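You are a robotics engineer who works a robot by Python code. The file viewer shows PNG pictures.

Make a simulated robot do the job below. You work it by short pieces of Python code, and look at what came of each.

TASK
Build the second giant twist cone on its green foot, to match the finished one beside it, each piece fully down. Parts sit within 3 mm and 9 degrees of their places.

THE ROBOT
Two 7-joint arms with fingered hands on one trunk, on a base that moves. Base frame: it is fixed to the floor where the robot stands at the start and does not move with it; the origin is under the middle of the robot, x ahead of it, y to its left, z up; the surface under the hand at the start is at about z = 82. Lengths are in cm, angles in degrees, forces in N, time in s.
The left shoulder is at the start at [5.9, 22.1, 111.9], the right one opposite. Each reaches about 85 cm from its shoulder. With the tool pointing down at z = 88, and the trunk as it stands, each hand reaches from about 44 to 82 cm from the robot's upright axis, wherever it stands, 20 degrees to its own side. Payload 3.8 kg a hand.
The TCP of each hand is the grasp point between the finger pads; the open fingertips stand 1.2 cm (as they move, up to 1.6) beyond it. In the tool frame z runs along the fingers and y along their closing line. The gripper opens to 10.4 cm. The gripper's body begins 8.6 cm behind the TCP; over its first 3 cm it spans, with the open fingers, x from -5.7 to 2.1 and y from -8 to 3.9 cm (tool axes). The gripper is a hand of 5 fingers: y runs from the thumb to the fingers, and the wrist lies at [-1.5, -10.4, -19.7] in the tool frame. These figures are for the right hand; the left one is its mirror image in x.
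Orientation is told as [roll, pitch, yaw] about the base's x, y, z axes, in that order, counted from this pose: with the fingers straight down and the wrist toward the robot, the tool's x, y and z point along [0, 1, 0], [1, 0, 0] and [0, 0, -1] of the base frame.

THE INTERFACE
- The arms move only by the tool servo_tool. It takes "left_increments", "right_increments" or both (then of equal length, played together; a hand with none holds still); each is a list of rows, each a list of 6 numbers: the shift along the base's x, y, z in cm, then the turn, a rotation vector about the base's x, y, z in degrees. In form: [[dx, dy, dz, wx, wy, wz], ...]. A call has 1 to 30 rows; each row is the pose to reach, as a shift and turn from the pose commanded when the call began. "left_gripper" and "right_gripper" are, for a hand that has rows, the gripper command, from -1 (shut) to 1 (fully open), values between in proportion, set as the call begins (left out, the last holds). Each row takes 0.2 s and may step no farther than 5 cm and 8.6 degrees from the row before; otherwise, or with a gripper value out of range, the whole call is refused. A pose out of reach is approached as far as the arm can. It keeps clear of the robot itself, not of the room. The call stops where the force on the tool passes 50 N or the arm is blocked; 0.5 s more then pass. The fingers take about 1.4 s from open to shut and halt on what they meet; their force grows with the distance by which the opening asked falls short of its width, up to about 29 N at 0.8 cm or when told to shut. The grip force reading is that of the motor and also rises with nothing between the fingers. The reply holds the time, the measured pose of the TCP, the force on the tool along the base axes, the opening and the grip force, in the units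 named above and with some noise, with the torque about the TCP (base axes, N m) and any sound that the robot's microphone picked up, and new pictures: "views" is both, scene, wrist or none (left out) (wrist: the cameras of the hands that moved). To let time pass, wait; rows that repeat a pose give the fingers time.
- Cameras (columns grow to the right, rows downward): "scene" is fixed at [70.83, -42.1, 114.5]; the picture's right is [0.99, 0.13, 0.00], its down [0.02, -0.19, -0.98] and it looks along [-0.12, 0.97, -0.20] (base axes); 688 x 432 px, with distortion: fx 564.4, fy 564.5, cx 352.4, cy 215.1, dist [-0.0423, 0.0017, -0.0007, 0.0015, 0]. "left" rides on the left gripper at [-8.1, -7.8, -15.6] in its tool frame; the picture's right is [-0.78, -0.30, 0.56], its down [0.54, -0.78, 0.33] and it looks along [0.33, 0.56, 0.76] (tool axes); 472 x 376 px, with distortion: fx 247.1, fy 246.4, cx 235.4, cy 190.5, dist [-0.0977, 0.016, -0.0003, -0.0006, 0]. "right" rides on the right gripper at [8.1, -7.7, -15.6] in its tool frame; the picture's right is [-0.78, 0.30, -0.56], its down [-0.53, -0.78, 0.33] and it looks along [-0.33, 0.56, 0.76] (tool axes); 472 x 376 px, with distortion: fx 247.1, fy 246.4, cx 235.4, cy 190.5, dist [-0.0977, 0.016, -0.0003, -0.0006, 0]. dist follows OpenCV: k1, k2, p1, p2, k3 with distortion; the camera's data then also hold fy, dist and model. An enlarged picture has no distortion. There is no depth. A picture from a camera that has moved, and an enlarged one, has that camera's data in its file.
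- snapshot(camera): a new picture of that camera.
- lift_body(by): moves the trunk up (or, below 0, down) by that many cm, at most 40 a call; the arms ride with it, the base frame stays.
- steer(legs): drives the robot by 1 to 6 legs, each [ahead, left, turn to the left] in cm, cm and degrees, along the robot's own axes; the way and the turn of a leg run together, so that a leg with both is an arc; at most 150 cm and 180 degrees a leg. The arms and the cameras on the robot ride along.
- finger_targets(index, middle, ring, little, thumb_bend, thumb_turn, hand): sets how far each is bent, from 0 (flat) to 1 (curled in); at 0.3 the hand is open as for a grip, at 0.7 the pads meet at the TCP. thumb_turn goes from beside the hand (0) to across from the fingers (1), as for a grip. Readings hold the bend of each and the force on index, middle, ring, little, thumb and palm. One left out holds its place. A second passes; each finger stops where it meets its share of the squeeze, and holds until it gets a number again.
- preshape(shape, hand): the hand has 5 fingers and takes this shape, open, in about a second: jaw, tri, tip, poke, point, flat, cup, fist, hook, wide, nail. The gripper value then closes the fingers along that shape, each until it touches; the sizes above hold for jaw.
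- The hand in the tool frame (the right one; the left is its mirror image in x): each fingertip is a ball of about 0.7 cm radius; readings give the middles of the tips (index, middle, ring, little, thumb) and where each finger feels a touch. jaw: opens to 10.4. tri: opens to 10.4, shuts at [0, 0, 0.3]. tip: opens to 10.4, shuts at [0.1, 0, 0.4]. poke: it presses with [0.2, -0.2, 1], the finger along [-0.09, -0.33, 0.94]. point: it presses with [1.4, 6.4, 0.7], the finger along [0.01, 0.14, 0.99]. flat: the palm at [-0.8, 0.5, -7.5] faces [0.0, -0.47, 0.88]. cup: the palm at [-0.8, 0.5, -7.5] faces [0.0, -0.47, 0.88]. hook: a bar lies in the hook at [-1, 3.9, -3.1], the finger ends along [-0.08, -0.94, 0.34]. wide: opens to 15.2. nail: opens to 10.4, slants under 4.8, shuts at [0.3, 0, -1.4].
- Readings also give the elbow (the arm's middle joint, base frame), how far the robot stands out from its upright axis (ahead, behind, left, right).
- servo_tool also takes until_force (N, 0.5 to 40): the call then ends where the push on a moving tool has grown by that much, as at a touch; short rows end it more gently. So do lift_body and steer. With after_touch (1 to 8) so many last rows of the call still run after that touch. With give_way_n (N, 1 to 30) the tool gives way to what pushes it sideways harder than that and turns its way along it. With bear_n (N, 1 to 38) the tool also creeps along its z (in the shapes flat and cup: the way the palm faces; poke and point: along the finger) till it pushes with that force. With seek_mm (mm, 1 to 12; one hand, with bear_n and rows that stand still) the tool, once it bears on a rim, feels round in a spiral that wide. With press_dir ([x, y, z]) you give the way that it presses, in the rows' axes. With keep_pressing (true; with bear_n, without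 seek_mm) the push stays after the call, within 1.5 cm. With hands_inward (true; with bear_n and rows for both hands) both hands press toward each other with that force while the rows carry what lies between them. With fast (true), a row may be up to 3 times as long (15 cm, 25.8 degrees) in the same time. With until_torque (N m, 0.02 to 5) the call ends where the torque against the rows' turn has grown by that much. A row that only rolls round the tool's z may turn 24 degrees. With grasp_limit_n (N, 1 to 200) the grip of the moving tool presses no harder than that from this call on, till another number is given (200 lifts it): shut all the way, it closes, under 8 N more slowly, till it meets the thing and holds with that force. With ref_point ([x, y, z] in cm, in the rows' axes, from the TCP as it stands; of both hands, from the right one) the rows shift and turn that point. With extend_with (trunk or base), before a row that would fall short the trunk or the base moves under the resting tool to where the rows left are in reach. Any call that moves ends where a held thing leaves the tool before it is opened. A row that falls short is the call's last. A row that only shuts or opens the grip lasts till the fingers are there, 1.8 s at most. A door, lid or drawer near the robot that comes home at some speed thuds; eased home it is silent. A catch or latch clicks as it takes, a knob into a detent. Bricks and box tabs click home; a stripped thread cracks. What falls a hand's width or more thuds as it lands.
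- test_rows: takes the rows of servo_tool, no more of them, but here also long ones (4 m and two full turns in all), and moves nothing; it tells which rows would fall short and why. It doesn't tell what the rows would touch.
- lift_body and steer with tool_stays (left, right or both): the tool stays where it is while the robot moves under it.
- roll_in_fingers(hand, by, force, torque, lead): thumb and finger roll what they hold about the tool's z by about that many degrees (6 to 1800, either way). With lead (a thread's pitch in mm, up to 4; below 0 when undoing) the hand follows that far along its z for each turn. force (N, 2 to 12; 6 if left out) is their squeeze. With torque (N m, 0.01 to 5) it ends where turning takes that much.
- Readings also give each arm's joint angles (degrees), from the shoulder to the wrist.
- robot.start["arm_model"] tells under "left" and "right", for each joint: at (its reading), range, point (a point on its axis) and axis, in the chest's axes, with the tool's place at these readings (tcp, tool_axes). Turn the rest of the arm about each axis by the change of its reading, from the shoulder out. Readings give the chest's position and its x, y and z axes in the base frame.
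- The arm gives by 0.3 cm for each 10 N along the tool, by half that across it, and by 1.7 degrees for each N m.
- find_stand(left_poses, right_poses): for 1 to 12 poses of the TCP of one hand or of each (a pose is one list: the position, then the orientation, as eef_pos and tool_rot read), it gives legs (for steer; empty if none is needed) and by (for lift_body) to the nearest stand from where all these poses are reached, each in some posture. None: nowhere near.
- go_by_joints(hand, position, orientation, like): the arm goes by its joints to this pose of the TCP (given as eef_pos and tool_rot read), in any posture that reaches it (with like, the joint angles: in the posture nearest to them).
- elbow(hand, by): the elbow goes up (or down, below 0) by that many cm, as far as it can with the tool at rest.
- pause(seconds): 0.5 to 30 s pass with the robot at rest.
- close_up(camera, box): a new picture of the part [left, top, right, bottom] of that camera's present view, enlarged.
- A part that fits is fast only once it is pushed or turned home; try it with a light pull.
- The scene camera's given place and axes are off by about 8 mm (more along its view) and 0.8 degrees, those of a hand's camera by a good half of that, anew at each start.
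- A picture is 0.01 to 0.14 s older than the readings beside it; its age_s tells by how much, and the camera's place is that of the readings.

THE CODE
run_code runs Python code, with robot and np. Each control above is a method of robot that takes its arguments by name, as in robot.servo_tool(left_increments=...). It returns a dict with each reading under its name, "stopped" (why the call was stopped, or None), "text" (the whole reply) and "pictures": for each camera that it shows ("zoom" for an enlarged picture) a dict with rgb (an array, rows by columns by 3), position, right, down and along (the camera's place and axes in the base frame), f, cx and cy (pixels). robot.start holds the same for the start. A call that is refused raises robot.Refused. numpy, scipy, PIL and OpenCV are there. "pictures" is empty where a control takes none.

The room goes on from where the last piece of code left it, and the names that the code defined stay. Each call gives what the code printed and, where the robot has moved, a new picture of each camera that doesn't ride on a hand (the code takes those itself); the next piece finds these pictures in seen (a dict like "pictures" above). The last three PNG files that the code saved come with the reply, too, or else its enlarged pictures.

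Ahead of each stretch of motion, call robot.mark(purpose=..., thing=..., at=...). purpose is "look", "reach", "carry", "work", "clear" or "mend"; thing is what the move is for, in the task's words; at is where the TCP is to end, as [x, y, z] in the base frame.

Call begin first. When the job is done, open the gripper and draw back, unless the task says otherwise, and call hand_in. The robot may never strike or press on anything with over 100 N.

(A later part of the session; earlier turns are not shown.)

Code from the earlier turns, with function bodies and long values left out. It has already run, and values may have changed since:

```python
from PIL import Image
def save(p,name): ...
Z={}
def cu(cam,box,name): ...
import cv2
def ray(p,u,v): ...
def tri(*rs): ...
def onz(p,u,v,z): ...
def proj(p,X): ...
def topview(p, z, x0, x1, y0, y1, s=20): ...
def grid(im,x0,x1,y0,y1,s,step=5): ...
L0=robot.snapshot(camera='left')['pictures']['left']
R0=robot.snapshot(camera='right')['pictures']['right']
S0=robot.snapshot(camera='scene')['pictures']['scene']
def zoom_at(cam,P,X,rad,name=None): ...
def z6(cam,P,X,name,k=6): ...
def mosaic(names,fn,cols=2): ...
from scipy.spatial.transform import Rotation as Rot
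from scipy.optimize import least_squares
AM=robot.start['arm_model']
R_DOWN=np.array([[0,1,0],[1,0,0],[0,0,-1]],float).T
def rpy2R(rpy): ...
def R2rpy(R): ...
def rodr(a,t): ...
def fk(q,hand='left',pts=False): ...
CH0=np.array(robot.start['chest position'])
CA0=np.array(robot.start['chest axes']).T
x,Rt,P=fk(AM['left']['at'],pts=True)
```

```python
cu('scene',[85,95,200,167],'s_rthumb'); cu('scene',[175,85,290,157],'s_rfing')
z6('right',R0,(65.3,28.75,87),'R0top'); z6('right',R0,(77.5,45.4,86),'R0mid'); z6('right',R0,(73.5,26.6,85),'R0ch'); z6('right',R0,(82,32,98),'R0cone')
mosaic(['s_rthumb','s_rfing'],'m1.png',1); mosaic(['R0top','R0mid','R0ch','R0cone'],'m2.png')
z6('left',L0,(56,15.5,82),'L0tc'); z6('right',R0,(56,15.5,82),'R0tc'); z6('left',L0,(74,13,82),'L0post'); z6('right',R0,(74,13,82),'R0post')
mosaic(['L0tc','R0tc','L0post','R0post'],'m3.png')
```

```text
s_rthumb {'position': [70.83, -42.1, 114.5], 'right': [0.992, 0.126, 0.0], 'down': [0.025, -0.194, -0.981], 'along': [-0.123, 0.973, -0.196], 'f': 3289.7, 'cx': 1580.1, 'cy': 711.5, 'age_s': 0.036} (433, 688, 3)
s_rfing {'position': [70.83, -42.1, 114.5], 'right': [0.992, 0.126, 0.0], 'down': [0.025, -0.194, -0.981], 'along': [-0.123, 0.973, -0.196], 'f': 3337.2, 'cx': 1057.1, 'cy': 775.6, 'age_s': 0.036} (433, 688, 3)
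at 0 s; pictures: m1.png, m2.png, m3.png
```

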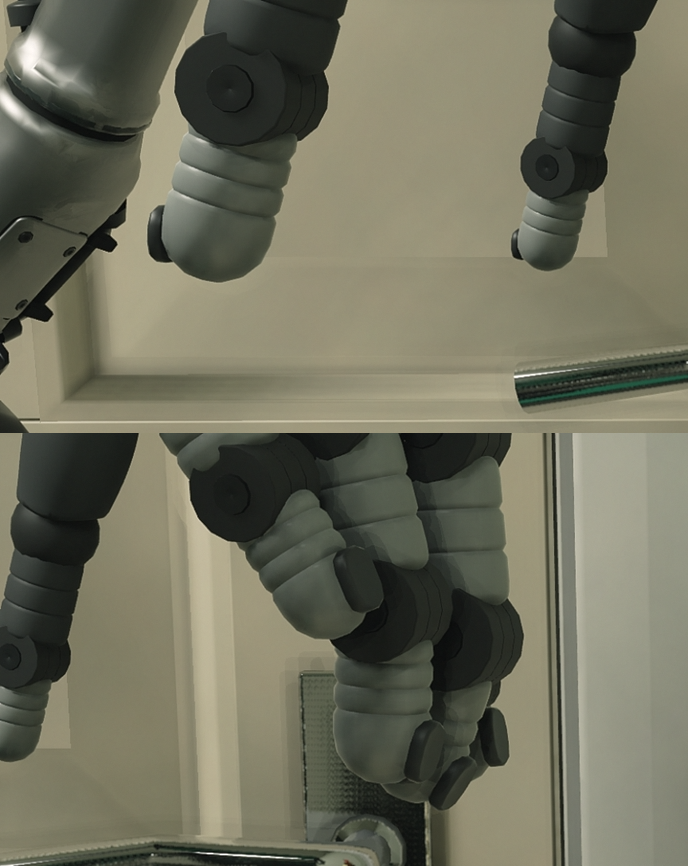

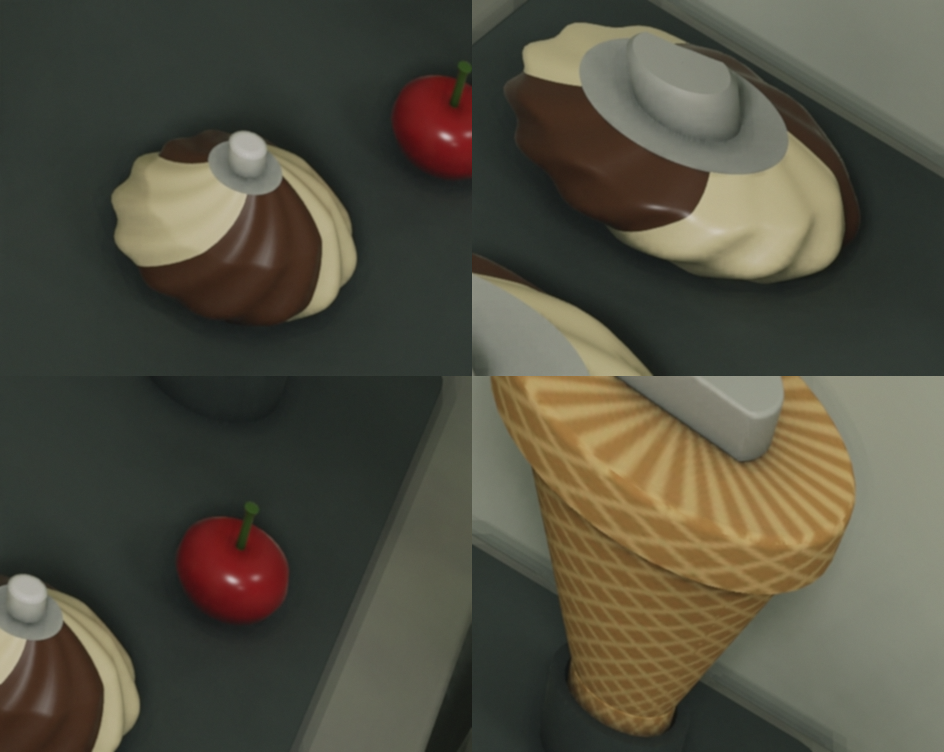

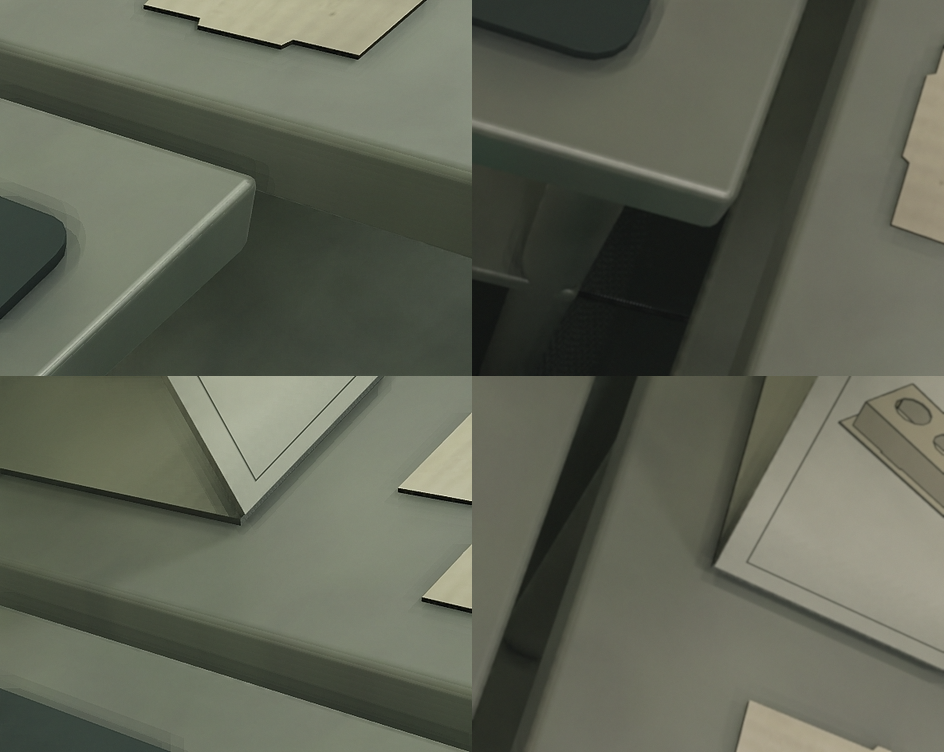

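```python
cu('scene',[385,360,500,432],'s_post'); cu('scene',[255,360,370,432],'s_tc')
mosaic(['s_post','s_tc'],'m1.png',1)
z6('left',L0,(31.3,46.67,107.3),'L0th'); z6('right',R0,(43.88,7.28,110.08),'R0th')
mosaic(['L0th','R0th'],'m2.png')
print(proj(Z['L0th'],(31.3,46.67,107.32)),proj(Z['R0th'],(43.88,7.28,110.08)))
```

```text
s_post {'position': [70.83, -42.1, 114.5], 'right': [0.992, 0.126, 0.0], 'down': [0.025, -0.194, -0.981], 'along': [-0.123, 0.973, -0.196], 'f': 3321.7, 'cx': -189.7, 'cy': -855.6, 'age_s': 0.036} (433, 688, 3)
s_tc {'position': [70.83, -42.1, 114.5], 'right': [0.992, 0.126, 0.0], 'down': [0.025, -0.194, -0.981], 'along': [-0.123, 0.973, -0.196], 'f': 3329.2, 'cx': 582.2, 'cy': -857.6, 'age_s': 0.036} (433, 688, 3)
[[232.93 181.65]] [[239.87 183.5 ]]
at 0 s; pictures: s_tc.png, m1.png, m2.png
```

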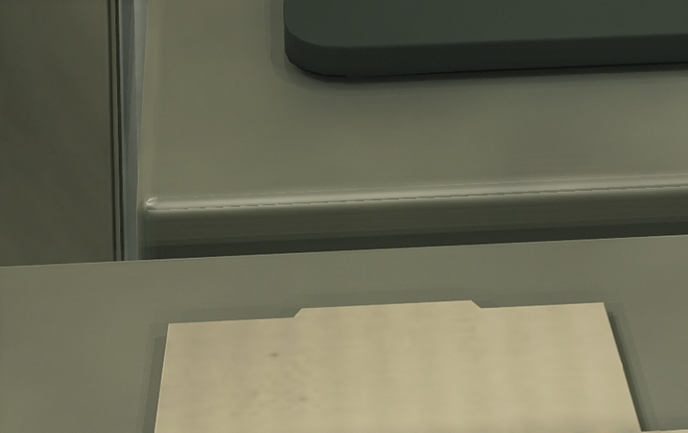

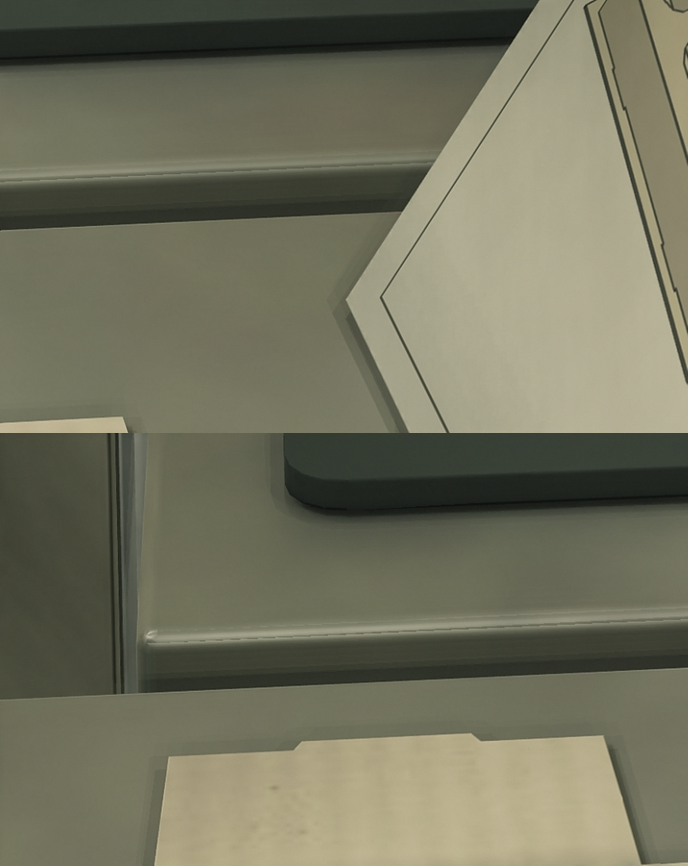

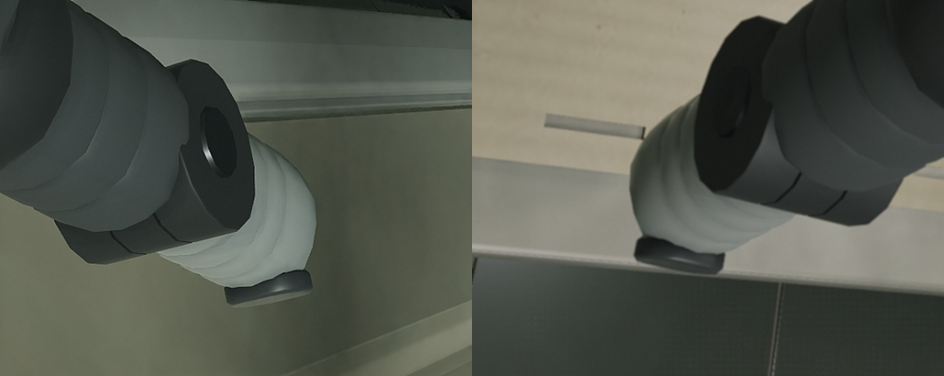

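```python
CAMOF={}
def camof(name):
    if name in CAMOF: return CAMOF[name]
    return {'s':'scene','S':'scene','l':'left','L':'left','r':'right','R':'right'}[name[0]]
def corr(p,c):
    M=np.stack([p['right'],p['down'],p['along']],1).astype(float)
    U,_,Vt=np.linalg.svd(M); M=U@Vt
    q=dict(p); q['position']=np.array(p['position'])+M@c[:3]
    M=M@Rot.from_rotvec(np.radians(c[3:6])).as_matrix()
    q['right'],q['down'],q['along']=M[:,0],M[:,1],M[:,2]
    return q
PT={ # name: [(img,u,v,sigma)]
'bigA':[('s_big',405,82,2),('L0big',158,135,2)],
'bigB':[('s_big',350,109,2),('L0big',238,110,2)],
'toppeg':[('s_top',192,63,2),('L0top',232,209,2),('R0top',247,145,2)],
'topdisc':[('s_top',191.5,114,2),('L0top',239,235,2),('R0top',245,167,2)],
'stem':[('s_top',566,164,1.5),('L0top',179,88,1.5),('R0ch',251,133,1.5)],
'cherry':[('s_top',560,316,3),('L0top',204,154,3),('R0ch',233,193,3)],
'mstem':[('S0mch',356,28,1.5),('L0mch',76,129,1.5)],
'mcherry':[('S0mch',357,143,3),('L0mch',236,198,3)],
'post':[('s_post',381,298,1.5),('L0post',255,104,1.5),('R0post',278,186,1.5)],
'cardA':[('s_tc',169,323,1.5),('L0tc',359,55,1.5),('R0tc',420,224,1.5)],
'cardB':[('s_tc',604,303,1.5),('L0tc',144,6,1.5),('L0post',422,222,1.5)],
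'tcorner':[('s_tc',149,205,4),('L0tc',250,181,4),('R0tc',260,194,4)],
'coneB':[('S0cone',333,38,3),('R0cone',287,41,4)],
'plate':[('s_handle',428,356,2),('l_handle',404,159,2)],
'handle':[('s_handle',372,207,6),('l_handle',330,170,8)],
}
FIX=[((43.88,7.28,110.08),'s_rthumb',218,232,6),((31.3,46.67,107.32),'s_rthumb',548,243,4),((31.3,46.67,107.32),'L0th',250,212,10),((43.88,7.28,110.08),'R0th',225,178,10),
     ((55.74,4.49,110.25),'s_rfing',380,300,8),((55.49,3.0,112.22),'s_rfing',322,160,8)]
CIRC={'bigdisc':([62.4,42.2,87.3,3.8],[('s_big',186,149),('s_big',500,162),('s_big',350,200),('s_big',220,180),('s_big',470,186),('L0big',113,205),('L0big',332,140),('L0big',268,69),('L0big',185,281),('L0big',150,115),('L0big',303,217)]),
'middisc':([77.5,45.4,86.7,2.6],[('s_mid',256,187),('s_mid',467,205),('s_mid',370,226),('L0mid',178,215),('L0mid',289,160),('L0mid',259,130),('L0mid',211,247),('L0mid',285,182),('R0mid',108,68),('R0mid',315,148),('R0mid',238,172),('R0mid',140,40)]),
'footout':([72,63.5,87,2.5],[('s_foot',261,119),('s_foot',422,125),('s_foot',340,100),('s_foot',342,141),('L0foot',236,108),('L0foot',262,145),('L0foot',190,135)]),
}
def BA(PT,FIX,CIRC,c0=None,verbose=True,extra=None):
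    names=list(PT); cn=list(CIRC); cams=['scene','left','right']
    X0=[tri(*[ray(Z[i],u,v) for i,u,v,s in PT[n]])[0] for n in names]
    x0=np.concatenate([np.zeros(18)]+X0+[CIRC[n][0] for n in cn])
    def unpack(x):
        C={c:x[6*i:6*i+6] for i,c in enumerate(cams)}
        X={n:x[18+3*i:21+3*i] for i,n in enumerate(names)}
        o=18+3*len(names); K={n:x[o+4*i:o+4*i+4] for i,n in enumerate(cn)}
        return C,X,K
    def res(x,lab=None):
        C,X,K=unpack(x); r=[]; cache={}
        def cam(i):
            if i not in cache: cache[i]=corr(Z[i],C[camof(i)])
            return cache[i]
        def add(v,l):
            v=np.atleast_1d(v); r.append(v)
            if lab is not None: lab.append((l,v))
        add(C['scene']/np.array([.6,.6,1.0,.6,.6,.6]),'ps'); add(C['left']/np.array([.35,.35,.5,.35,.35,.35]),'pl'); add(C['right']/np.array([.35,.35,.5,.35,.35,.35]),'pr')
        for n in names:
            for i,u,v,s in PT[n]: add((proj(cam(i),X[n])[0]-(u,v))/s,(n,i))
        for P,i,u,v,s in FIX: add((proj(cam(i),P)[0]-(u,v))/s,('fix',i))
        th=np.linspace(0,2*np.pi,721)
        for n in cn:
            k=K[n]
            for i,u,v in CIRC[n][1]:
                p=cam(i); Q=onz(p,u,v,k[2]); d=Q[:2]-k[:2]; rr=np.linalg.norm(d); nn=d/rr
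                Q0=np.r_[k[:2]+nn*k[3],k[2]]; t=np.r_[-nn[1],nn[0],0]
                a,b=proj(p,[Q0,Q0+0.01*t]); tt=(b-a)/np.linalg.norm(b-a)
                add((tt[0]*(v-a[1])-tt[1]*(u-a[0]))/1.5,(n,i))
        if extra: 
            for v,l in extra(C,X,K): add(v,l)
        return np.concatenate(r)
    s=least_squares(res,x0,loss='soft_l1',f_scale=1.5)
    C,X,K=unpack(s.x)
    if verbose:
        lab=[]; res(s.x,lab); print('cost',s.cost,[(l,np.round(v,1).tolist()) for l,v in lab if np.abs(v).max()>1.8])
        cov=np.linalg.inv(s.jac.T@s.jac); sd=np.sqrt(np.diag(cov)); Cs,Xs,Ks=unpack(sd)
        for c in C: print(c,C[c],Cs[c])
        for n in X: print(n,X[n],Xs[n])
        for n in K: print(n,K[n],Ks[n])
    return C,X,K
def extra0(C,X,K):
    return [((X['mstem'][:2]-X['mcherry'][:2])/0.06,'v1'),((X['stem'][:2]-X['cherry'][:2])/0.06,'v2'),((X['toppeg'][:2]-X['topdisc'][:2])/0.03,'v3'),((X['cardA'][2]-X['cardB'][2])/0.03,'h1'),((X['bigA'][2]-X['bigB'][2])/0.03,'h2')]
CAL,XP,KC=BA(PT,FIX,CIRC,extra=extra0)
```

```text
cost 17.809458136866656 [('ps', [0.1, 1.3, 2.4, -0.7, 0.3, -0.9]), (('bigdisc', 'L0big'), [2.8])]
scene [ 0.04  0.76  2.37 -0.41  0.15 -0.55] [0.16 0.15 0.4  0.14 0.12 0.2 ]
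left [-0.25 -0.39 -0.16 -0.06  0.31  0.36] [0.12 0.14 0.11 0.17 0.21 0.13]
right [ 0.07  0.29  0.7  -0.2   0.32  0.29] [0.12 0.16 0.16 0.23 0.22 0.17]
bigA [64.65 42.79 88.28] [0.18 0.15 0.18]
bigB [63.44 40.23 88.28] [0.17 0.14 0.18]
toppeg [65.82 28.18 88.6 ] [0.17 0.13 0.17]
topdisc [65.83 28.19 87.46] [0.17 0.13 0.17]
stem [73.69 26.13 87.57] [0.2  0.14 0.18]
cherry [73.71 26.13 84.27] [0.21 0.14 0.21]
mstem [ 54.25  59.67 115.4 ] [0.16 0.19 0.14]
mcherry [ 54.26  59.68 112.17] [0.16 0.19 0.15]
post [74.06 11.39 83.21] [0.21 0.17 0.2 ]
cardA [57.58  9.92 82.22] [0.14 0.15 0.19]
cardB [64.79 11.59 82.22] [0.17 0.16 0.19]
tcorner [56.13 14.3  81.85] [0.15 0.16 0.2 ]
coneB [80.87 29.25 99.5 ] [0.25 0.18 0.17]
plate [35.79 68.63 93.22] [0.14 0.29 0.22]
handle [ 34.71  63.21 102.13] [0.22 0.51 0.34]
bigdisc [63.18 41.95 86.67  4.03] [0.17 0.14 0.18 0.03]
middisc [77.81 45.11 86.31  2.69] [0.24 0.16 0.21 0.02]
footout [71.94 62.54 87.3   2.5 ] [0.23 0.23 0.23 0.04]
at 0 s; pictures: none, as the robot has not moved
```

```python
def C_(p,cam): return corr(p,CAL[cam])
TH=np.radians(13.5)
def uw(P): P=np.array(P,float); return np.r_[P[0]*np.cos(TH)+P[1]*np.sin(TH), -P[0]*np.sin(TH)+P[1]*np.cos(TH), P[2:]]
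def xy(P): P=np.array(P,float); return np.r_[P[0]*np.cos(TH)-P[1]*np.sin(TH), P[0]*np.sin(TH)+P[1]*np.cos(TH), P[2:]]
Lc,Rc,Sc=C_(L0,'left'),C_(R0,'right'),C_(S0,'scene')
print('table dir',np.degrees(np.arctan2(*(XP['cardB']-XP['cardA'])[1::-1])))
for n,(u,v) in dict(tfront1=(434,73),tfront2=(228,271),leg_card=(450,212),leg_fr=(400,203),leg_fl=(318,274),door1=(323,297),door2=(380,372)).items():
    print(n,uw(onz(Lc,u,v,81.9 if n[0]=='t' else 0)))
print('corner',uw(onz(C_(Z['s_foot'],'scene'),555,163,81.9)), 'rear',uw(onz(C_(Z['s_foot'],'scene'),640,232,81.9)),'left',uw(onz(C_(Z['s_foot'],'scene'),100,172,81.9)))
for u,v in ((180,150),(215,114),(250,80),(300,25)): print('rear',uw(onz(Lc,u,v,81.9)))
# wall corner line
o,d1=ray(Lc,2,105);o,d2=ray(Lc,83,144)
for vv in (10,120,230):
    os_,ds=ray(Sc,{10:473,120:468,230:464}[vv],vv); n=np.cross(d1,d2); t=(o-os_)@n/(ds@n); print('wallcorner',uw(os_+t*ds))
print('card table',uw(onz(Rc,102,318,82)),uw(onz(Rc,370,338,82)))
for n in XP: print(n,uw(XP[n]))
for n in KC: print(n,uw(KC[n]))
for z in (10,20,30): print('base',z,onz(Lc,455,313,z),onz(Lc,463,280,z),onz(Rc,20,354,z),onz(Rc,100,374,z))
cu('left',[372,200,472,376],'l_base'); cu('right',[0,230,200,376],'r_base'); cu('left',[130,0,330,160],'l_wall')
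```

```text
table dir 12.994335618781918
tfront1 [57.84  0.83 81.9 ]
tfront2 [58.24 52.18 81.9 ]
leg_card [47.82 -5.27  0.  ]
leg_fr [64.04  4.55  0.  ]
leg_fl [64.81 54.03  0.  ]
door1 [55.51 59.03  0.  ]
door2 [20.17 59.42  0.  ]
corner [95.98 57.98 81.9 ] rear [96.17 49.19 81.9 ] left [79.47 57.98 81.9 ]
rear [96.38 46.81 81.9 ]
rear [95.16 32.43 81.9 ]
rear [93.69 19.56 81.9 ]
rear [93.93  0.59 81.9 ]
wallcorner [ 95.46  57.49 130.59]
wallcorner [ 95.58  57.72 109.18]
wallcorner [96.05 58.13 86.06]
card table [41.79 -1.27 82.  ] [ 41.4  -72.45  82.  ]
bigA [72.85 26.52 88.28]
bigB [71.08 24.3  88.28]
toppeg [70.58 12.04 88.6 ]
topdisc [70.59 12.05 87.46]
stem [77.75  8.21 87.57]
cherry [77.77  8.21 84.27]
mstem [ 66.68  45.36 115.4 ]
mcherry [ 66.69  45.37 112.17]
post [74.68 -6.21 83.21]
cardA [58.31 -3.79 82.22]
cardB [65.7  -3.86 82.22]
tcorner [57.92  0.8  81.85]
coneB [85.47  9.56 99.5 ]
plate [50.83 58.38 93.22]
handle [ 48.51  53.36 102.13]
bigdisc [71.23 26.04 86.67  4.03]
middisc [86.19 25.7  86.31  2.69]
footout [84.55 44.02 87.3   2.5 ]
base 10 [16.19 28.14 10.  ] [24.25 19.75 10.  ] [19.15 16.76 10.  ] [ 20.94 -11.03  10.  ]
base 20 [17.37 29.06 20.  ] [24.72 21.41 20.  ] [21.15 16.6  20.  ] [22.79 -8.78 20.  ]
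base 30 [18.55 29.98 30.  ] [25.2  23.08 30.  ] [23.15 16.44 30.  ] [24.64 -6.52 30.  ]
l_base {'position': [29.31, 38.66, 123.0], 'right': [-0.297, -0.776, -0.556], 'down': [-0.776, 0.535, -0.332], 'along': [0.556, 0.333, -0.762], 'f': 454.1, 'cx': -37.4, 'cy': -18.2, 'age_s': 0.019} (376, 472, 3)
r_base {'position': [42.05, 15.38, 125.77], 'right': [0.297, -0.776, 0.557], 'down': [-0.777, -0.535, -0.332], 'along': [0.556, -0.334, -0.762], 'f': 498.0, 'cx': 543.6, 'cy': -67.3, 'age_s': 0.046} (376, 472, 3)
l_wall {'position': [29.31, 38.66, 123.0], 'right': [-0.297, -0.776, -0.556], 'down': [-0.776, 0.535, -0.332], 'along': [0.556, 0.333, -0.762], 'f': 529.0, 'cx': 248.3, 'cy': 441.8, 'age_s': 0.019} (376, 472, 3)
at 0 s; pictures: l_base.png, r_base.png, l_wall.png
```

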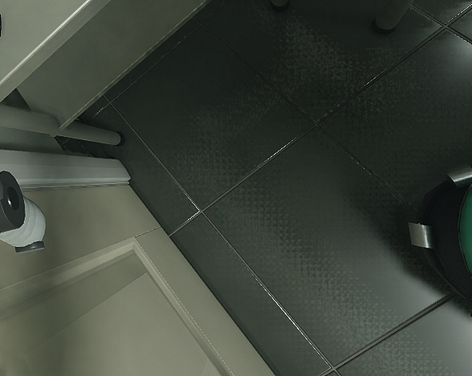

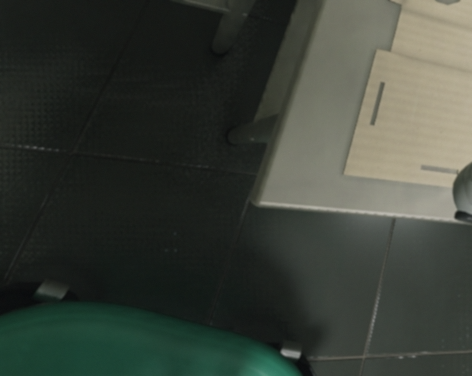

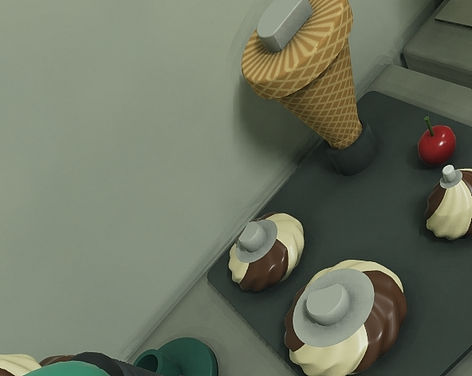

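```python
LO=np.array(AM['left']['range'])[:,0]; HI=np.array(AM['left']['range'])[:,1]
def Rz(a): return Rot.from_euler('z',a,degrees=True).as_matrix()
def chest_at(bx,by,h,dz=0): return np.array([bx,by,0])+Rz(h)@(CH0+np.array([0,0,dz])), Rz(h)@CA0
def ik(pos,R,ch,q0,reg=0.02,margin=4,qn=None):
    c,A=ch; x=A.T@(np.array(pos)-c); Rt=A.T@R
    qn=q0 if qn is None else qn
    def f(q):
        a,b=fk(q); return np.r_[(a-x)*1.0, np.degrees(Rot.from_matrix(b@Rt.T).as_rotvec())*0.5, reg*0.1*(q-qn)]
    s=least_squares(f,np.clip(q0,LO+margin+.01,HI-margin-.01),bounds=(LO+margin,HI-margin),max_nfev=40)
    return s.x,np.linalg.norm(s.fun[:6])
q00=np.array(AM['left']['at'])
TG={'cone':(87.3,11.3,99.0),'big':(71.2,26,87.9),'mid':(86.2,25.7,87.5),'top':(70.6,12,85.5),'cherry':(77.8,8.2,84.6),'foot':(84.55,44,100),'foothi':(84.55,44,114)}
import time
t0=time.time()
def sweep(ch,P,tilt=(0,0)):
    out={}
    for sg in (1,-1):
        q=np.array([60,30,60,60,60,-80,0.])
        for y in range(0,sg*131,sg*10):
            q,e=ik(xy(P),rpy2R([tilt[0],tilt[1],y+13.5]),ch,q)
            out[y]=(e,q)
    ok=[y for y in sorted(out) if out[y][0]<0.15]
    return ok,out
for st in [(15,15,-20),(18,18,-30),(15,12,0)]:
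    b=xy((st[0],st[1],0)); ch=chest_at(b[0],b[1],st[2]+13.5)
    print(st,'shoulder',uw(ch[0]+ch[1]@np.array([3.97,22.09,0])))
    for n in ('cone','foot','foothi','cherry','mid'):
        ok,out=sweep(ch,TG[n]); print('  ',n,ok)
print(time.time()-t0)
```

```text
(15, 15, -20) shoulder [ 28.    33.7  111.92]
   cone [-90, -80, -70, -60, -50, -40, -30, -20, -10, 0, 10, 20, 30, 40, 50, 60]
   foot [-90, -80, -70, -60, -50, -40, -30, -20, -10, 0, 10, 20, 30, 40, 50, 60, 70, 80, 90, 100, 110, 120]
   foothi [-70, -60, -50, -40, -30, -20, -10, 0, 10, 20, 30, 40, 50, 60, 70, 80, 90]
   cherry [-130, -120, -110, -100, -90, -80, -70, -60, -50, -40, -30, -20, -10, 0, 10, 20, 30, 40, 50, 60, 100]
   mid [-100, -90, -80, -70, -60, -50, -40, -30, -20, -10, 0, 10, 20, 30, 40, 50, 60, 70, 80, 90, 100]
(18, 18, -30) shoulder [ 34.05  34.16 111.92]
   cone [-120, -110, -100, -90, -80, -70, -60, -50, -40, -30, -20, -10, 0, 10, 20, 30, 40, 50, 60, 70, 80, 90]
   foot [-120, -110, -100, -90, -80, -70, -60, -50, -40, -30, -20, -10, 0, 10, 20, 30, 40, 50, 60, 70, 80, 90]
   foothi [-90, -80, -70, -60, -50, -40, -30, -20, -10, 0, 10, 20, 30, 40, 50]
   cherry [-130, -120, -110, -100, -90, -80, -70, -60, -50, -40, -30, -20, -10, 0, 10, 20, 30, 40, 50, 130]
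   mid [-130, -120, -110, -100, -90, -80, -70, -60, -50, -40, -30, -20, -10, 0, 10, 20, 30, 40, 50, 60, 70, 80, 90, 100, 110, 120, 130]
(15, 12, 0) shoulder [ 20.82  34.02 111.92]
   cone [-40, -30, -20, -10, 0, 10, 20]
   foot [-50, -40, -30, -20, -10, 0, 10, 20, 30, 40, 50, 60, 70, 80]
   foothi [-30, -20, -10, 0, 10, 20, 30, 40, 50, 60]
   cherry [-90, -80, -70, -60, -50, -40, -30, -20, -10, 0, 10, 20, 30, 40, 50, 60]
   mid [-60, -50, -40, -30, -20, -10, 0, 10, 20, 30, 40, 50, 60]
16.603723526000977
at 0 s; pictures: none, as the robot has not moved
```

```python
def ZC(n): return corr(Z[n],CAL[camof(n)])
def sil(p,u,v,cxy):
    # closest approach of pixel ray to vertical axis: signed radius and height
    o,d=ray(p,u,v); dh=d[:2]/np.linalg.norm(d[:2]); t=((np.array(cxy)-o[:2])@dh)/np.linalg.norm(d[:2]); Q=o+t*d
    return float(dh[1]*(Q[0]-cxy[0])-dh[0]*(Q[1]-cxy[1])), float(Q[2])
M=np.array([54.25,59.67])
for n,pts in {'S0mcone':[(185,40),(521,38),(215,62),(491,60),(295,333),(412,331),(273,350),(434,348),(250,200),(459,200)],
  's_m1':[(144,357),(548,355),(187,233),(506,231),(240,118),(454,116),(176,412),(518,410),(218,283),(478,281),(260,165),(436,163),(347,290),(347,168)],
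  'S0mch':[(299,140),(414,140),(357,95),(357,192)],'s_mfoot':[(135,310),(255,275),(415,273)]}.items():
    print(n,[np.round(sil(ZC(n),u,v,M),2).tolist() for u,v in pts])
cc=np.array([82.2,31.3])
for n,pts in {'S0cone':[(112,100),(621,122),(153,205),(562,236),(269,40),(486,40)],'S0cone2':[(260,320),(184,5),(558,10)],'L0hold':[(193,222),(276,172),(76,130),(250,5)],'R0cone':[(62,95),(98,305),(203,335),(293,225)]}.items():
    print(n,[np.round(sil(ZC(n),u,v,cc),2).tolist() for u,v in pts])
```

```text
S0mcone [[-5.01, 96.89], [5.14, 97.0], [-4.12, 96.21], [4.24, 96.3], [-1.71, 87.73], [1.89, 87.8], [-2.39, 87.2], [2.58, 87.27], [-3.08, 91.93], [3.31, 91.95]]
s_m1 [[-6.04, 100.35], [6.09, 100.47], [-4.73, 104.05], [4.78, 104.17], [-3.14, 107.44], [3.2, 107.55], [-5.1, 98.68], [5.21, 98.79], [-3.82, 102.56], [3.96, 102.66], [-2.55, 106.06], [2.68, 106.16], [0.04, 102.35], [0.03, 105.99]]
S0mch [[-1.66, 112.2], [1.7, 112.24], [0.03, 113.51], [0.04, 110.72]]
s_mfoot [[-6.13, 82.63], [-2.41, 83.66], [2.56, 83.72]]
S0cone [[-5.5, 97.46], [4.8, 97.73], [-4.52, 95.19], [3.84, 95.19], [-2.32, 98.91], [2.04, 99.21]]
S0cone2 [[-2.12, 86.75], [-4.13, 93.82], [3.58, 94.38]]
L0hold [[-2.07, 87.12], [1.68, 86.6], [-4.09, 93.71], [3.39, 93.08]]
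R0cone [[-4.12, 93.14], [-2.16, 85.55], [1.38, 86.29], [3.16, 92.72]]
at 0 s; pictures: none, as the robot has not moved
```

```python
def unwrap(p,cxy,prof,z0,z1,a0=-360,a1=0,sa=4,sz=30,face=0.15):
    zs=np.arange(z1,z0,-1/sz); As=np.radians(np.arange(a0,a1,1/sa)); Zz,Aa=np.meshgrid(zs,As,indexing='ij')
    r=np.interp(Zz,*np.array(prof).T)
    P=np.stack([cxy[0]+r*np.cos(Aa),cxy[1]+r*np.sin(Aa),Zz],-1)
    uv=proj(p,P.reshape(-1,3)).reshape(Zz.shape+(2,)).astype(np.float32)
    im=cv2.remap(p['rgb'],uv[...,0],uv[...,1],cv2.INTER_CUBIC)
    v=p['position'][:2]-P[...,:2]; v/=np.linalg.norm(v,axis=-1,keepdims=True)
    im[(v[...,0]*np.cos(Aa)+v[...,1]*np.sin(Aa))<face]=0
    return im
def ticks(im,a0,sa,step=20):
    im=np.ascontiguousarray(im)
    for a in range(int(np.ceil(a0/step)*step),int(a0+im.shape[1]/sa),step):
        c=int((a-a0)*sa); cv2.line(im,(c,0),(c,8),(255,255,0),1); cv2.putText(im,str(a),(c+2,18),0,0.4,(255,255,0),1)
    return im
M=np.array([54.31,59.67]); cc=np.array([81.92,31.65])
pm=[(87.77,1.8),(91.95,3.2),(96.25,4.18)]; pm=[(87.77,1.8),(96.25,4.4)]
pl=[(z-1.05,r) for z,r in pm]
z6('left',L0,(54.3,59.67,91),'L0mcone',k=5)
ims=[unwrap(ZC('S0mcone'),M,pm,88,95,-280,0,sa=5),unwrap(ZC('L0mcone'),M,pm,88,95,-280,0,sa=5),unwrap(ZC('S0cone2'),cc,pl,86.95,93.95,-280,0,sa=5),unwrap(ZC('R0cone'),cc,pl,86.95,93.95,-280,0,sa=5),unwrap(ZC('L0hold'),cc,pl,86.95,93.95,-280,0,sa=5)]
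Image.fromarray(np.vstack([ticks(np.clip(i*1.5,0,255).astype(np.uint8),-280,5) for i in ims])).save('unw.png')
```

```text
at 0 s; pictures: unw.png
```

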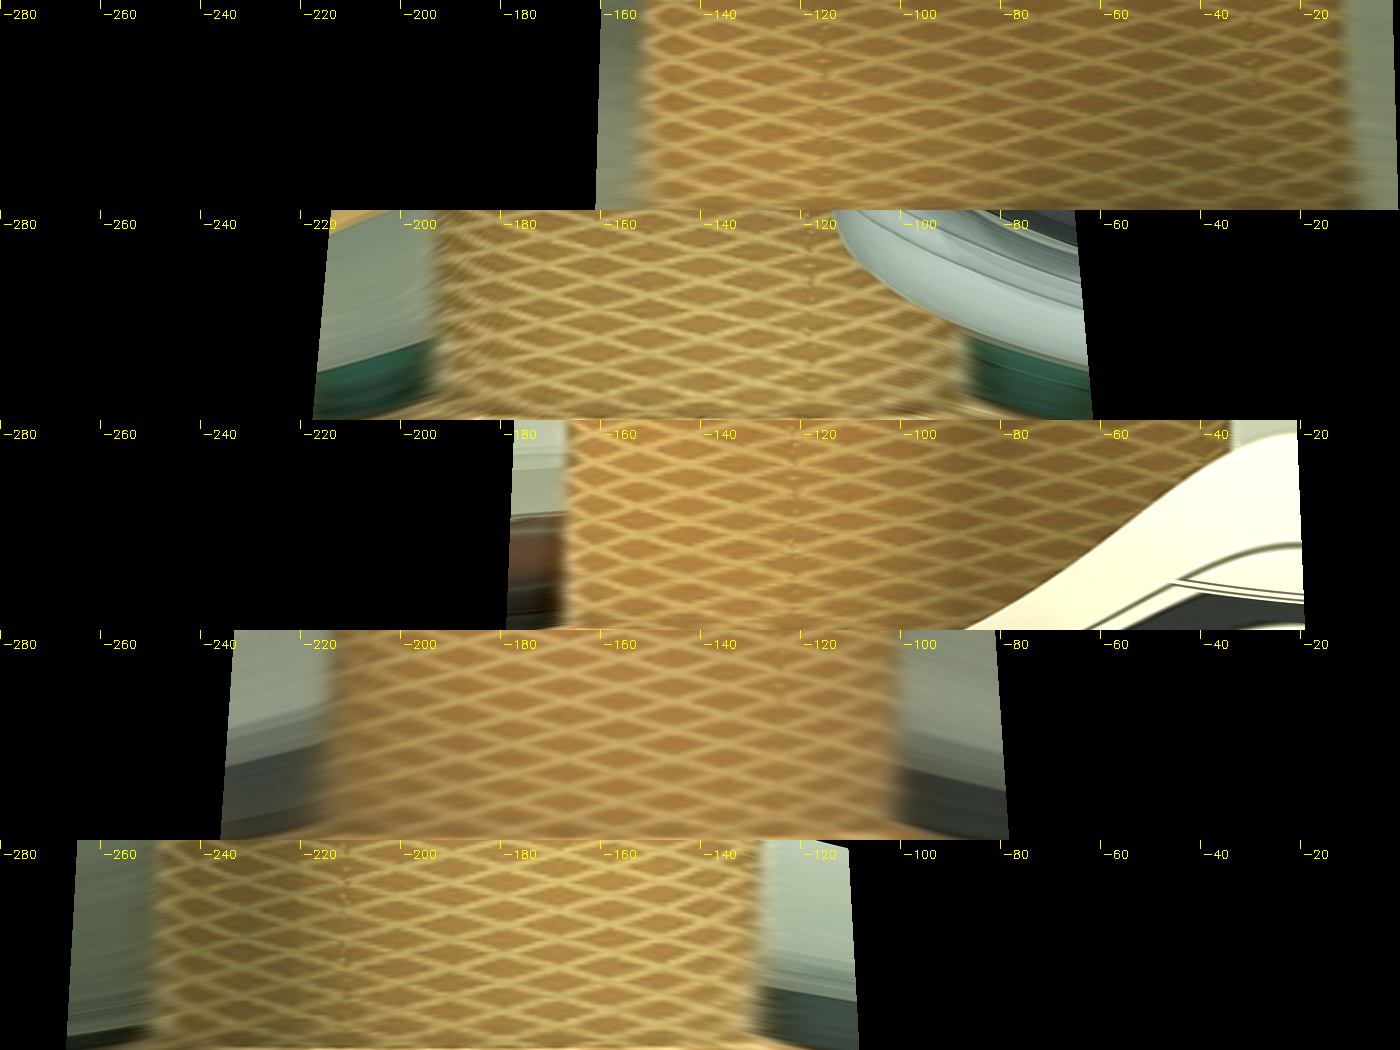

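```python
z=cu('scene',[40,0,290,157],'s_hands'); im=z['rgb'].copy(); p=ZC('s_hands')
for P,c in [((29.31,38.66,123),(255,0,0)),((26.54,48.08,127.21),(0,0,255)),((29.86,48.08,122.82),(0,255,255)),((37.19,46.64,107.45),(255,255,0)),((49.82,7.34,110.27),(255,255,0)),((42.05,15.38,125.77),(255,0,255)),((7.1,49.08,100.65),(0,255,0))]:
    u,v=proj(p,P)[0]; cv2.circle(im,(int(u),int(v)),4,c,-1); print(P,u,v,p['f']/((np.array(P)-p['position'])@p['along']))
Image.fromarray(cv2.resize(np.clip(im*1.4,0,255).astype(np.uint8),None,fx=1.6,fy=1.6,interpolation=cv2.INTER_CUBIC)).save('h.png')
def pose(P,yaw): return list(map(float,xy(P)))+[0,0,yaw+13.5]
for ps in ([pose(TG['cone'],-95),pose(TG['foot'],85),pose(TG['foothi'],45)],[pose(TG['cone'],-70),pose(TG['foot'],70),pose(TG['foothi'],45)],[pose(TG['cone'],0),pose(TG['foot'],45),pose(TG['foothi'],45)]):
    print(robot.find_stand(left_poses=ps)['text'])
```

```text
s_hands {'position': [70.83, -42.1, 114.5], 'right': [0.992, 0.126, 0.0], 'down': [0.025, -0.194, -0.981], 'along': [-0.123, 0.973, -0.196], 'f': 1511.3, 'cx': 855.1, 'cy': 588.2, 'age_s': 0.036} (433, 688, 3)
(29.31, 38.66, 123) 264.0348547017545 79.88212529554772 19.040796664470363
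(26.54, 48.08, 127.21) 295.743809667306 24.875027425479857 17.173194900800592
(29.86, 48.08, 122.82) 354.35940768408915 103.40083481850178 17.077653733436534
(37.19, 46.64, 107.45) 476.46234079283715 371.7707399473809 16.916877181204203
(49.82, 7.34, 110.27) 401.199635896514 365.19330460835613 30.808020668091366
(42.05, 15.38, 125.77) 266.5804907962506 -83.681896234536 27.651988685193736
(7.1, 49.08, 100.65) 42.51634812728457 468.1888212639735 15.627215786064191
legs: [[22.5, 30.0, 0.0], [0.0, 0.0, -15.0]]
by: 0.0
legs: [[15.0, 15.0, 0.0], [0.0, 0.0, -30.0]]
by: 0.0
legs: [[15.0, 15.0, 0.0], [0.0, 0.0, -15.0]]
by: 0.0
at 0 s; pictures: scene, s_hands.png, h.png
```

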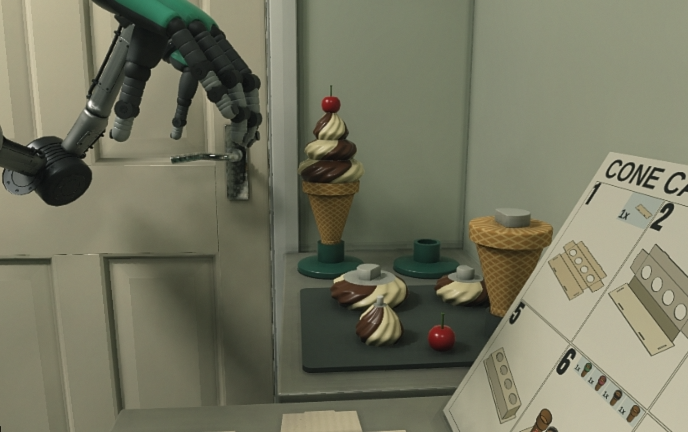

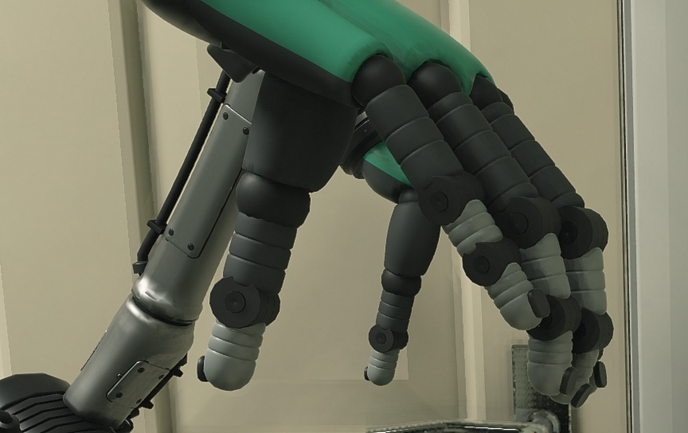

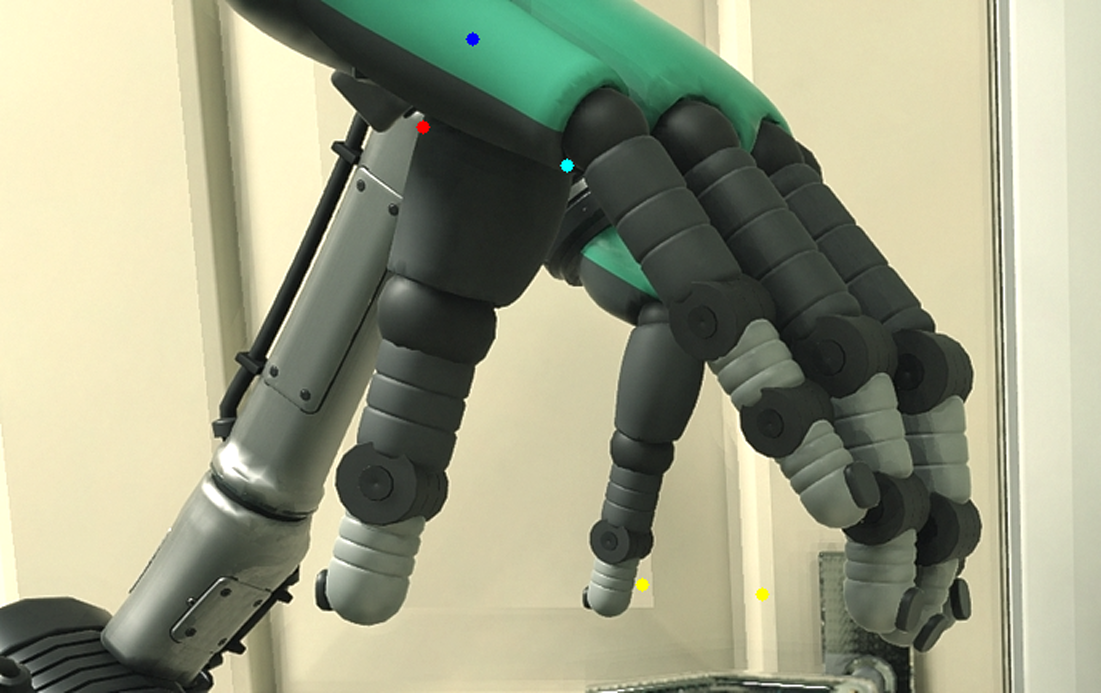

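```python
a=unwrap(ZC('S0mcone'),M,[(87.77,1.8),(96.25,4.2)],88.2,95.6,-140+4,-50+4,sa=8,sz=60)
b=unwrap(ZC('S0cone2'),cc,[(86.72,1.8),(95.2,4.2)],87.15,94.55,-140,-50,sa=8,sz=60)
c=unwrap(ZC('L0hold'),cc,[(86.72,1.8),(95.2,4.2)],87.15,94.55,-230,-140,sa=8,sz=60)
d=unwrap(ZC('L0mcone'),M,[(87.77,1.8),(96.25,4.2)],88.2,95.6,-190+4,-100+4,sa=8,sz=60)
def nrm(i):
    g=i.astype(np.float32).mean(2); m=cv2.GaussianBlur(g,(0,0),40); return np.clip(128+(g/(m+1)-1)*500,0,255).astype(np.uint8)
h=min(x.shape[0] for x in (a,b,c,d))
Image.fromarray(np.vstack([np.hstack([nrm(a)[:h],nrm(b)[:h]]),np.hstack([nrm(d)[:h],nrm(c)[:h]])])).save('unw.png')
```

```text
at 0 s; pictures: unw.png
```

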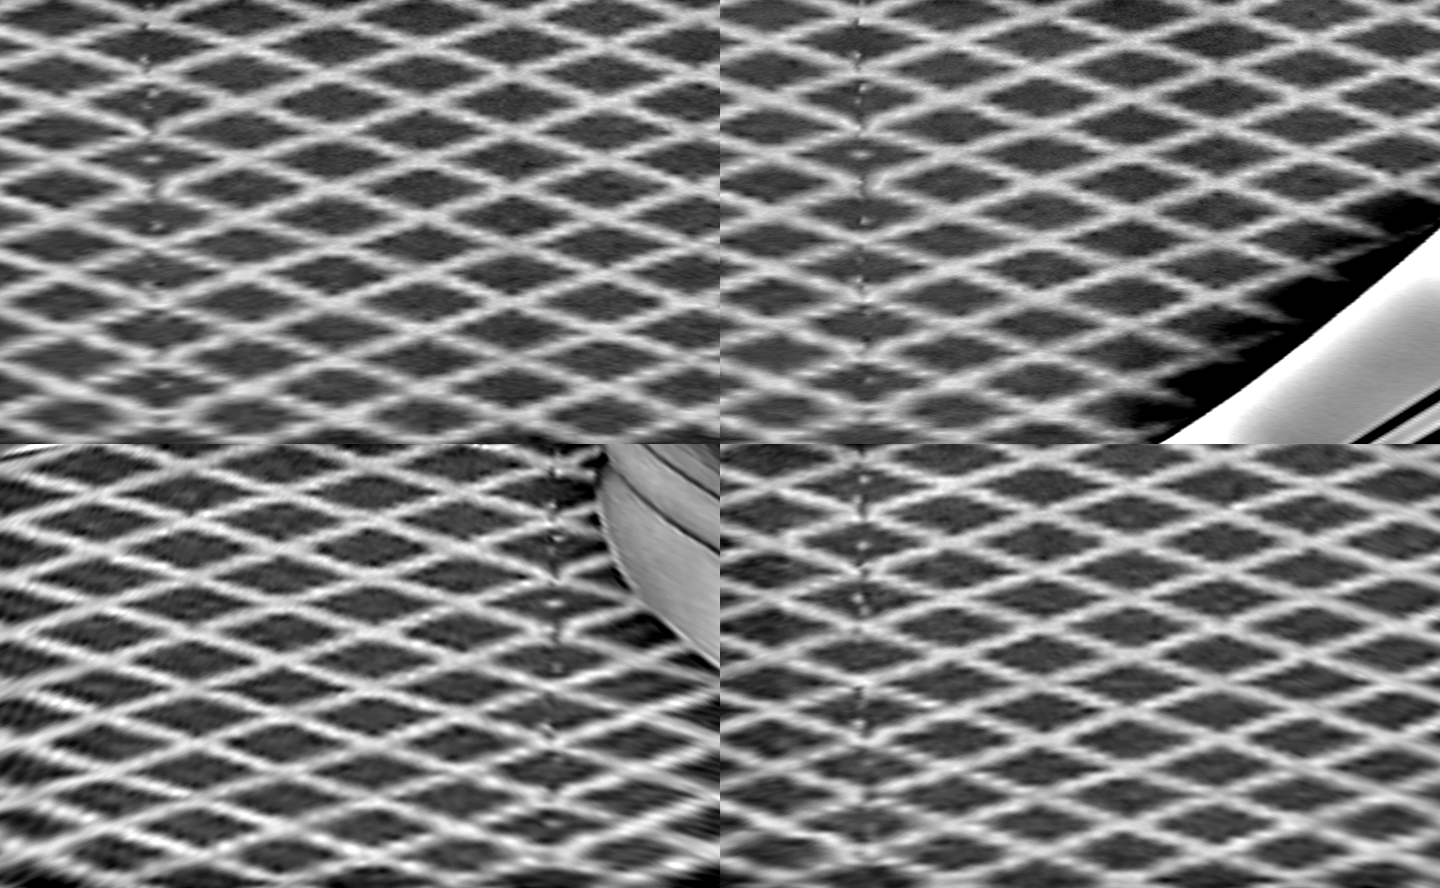

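```python
pmm=[(87.77,1.8),(96.25,4.2)]; pll=[(86.72,1.8),(95.2,4.2)]
def acc(cam,P,X,n,N=6):
    z=z6(cam,P,X,n); return z
S=[]
def st(n,c,pr,z0,a): 
    i=unwrap(ZC(n),c,pr,z0,z0+7.4,a-16,a+16,sa=8,sz=110); return nrm(i)[:810]
z6('scene',S0,(82,32,92),'S0cone3')
S=[st('S0mcone',M,pmm,88.2,-117.5),st('S0cone2',cc,pll,87.15,-122),st('S0mcone',M,pmm,88.2,-28),st('L0hold',cc,pll,87.15,-212),st('S0cone3',cc,pll,87.15,-32)]
Image.fromarray(np.hstack(S)).save('unw.png')
```

```text
at 0 s; pictures: unw.png
```

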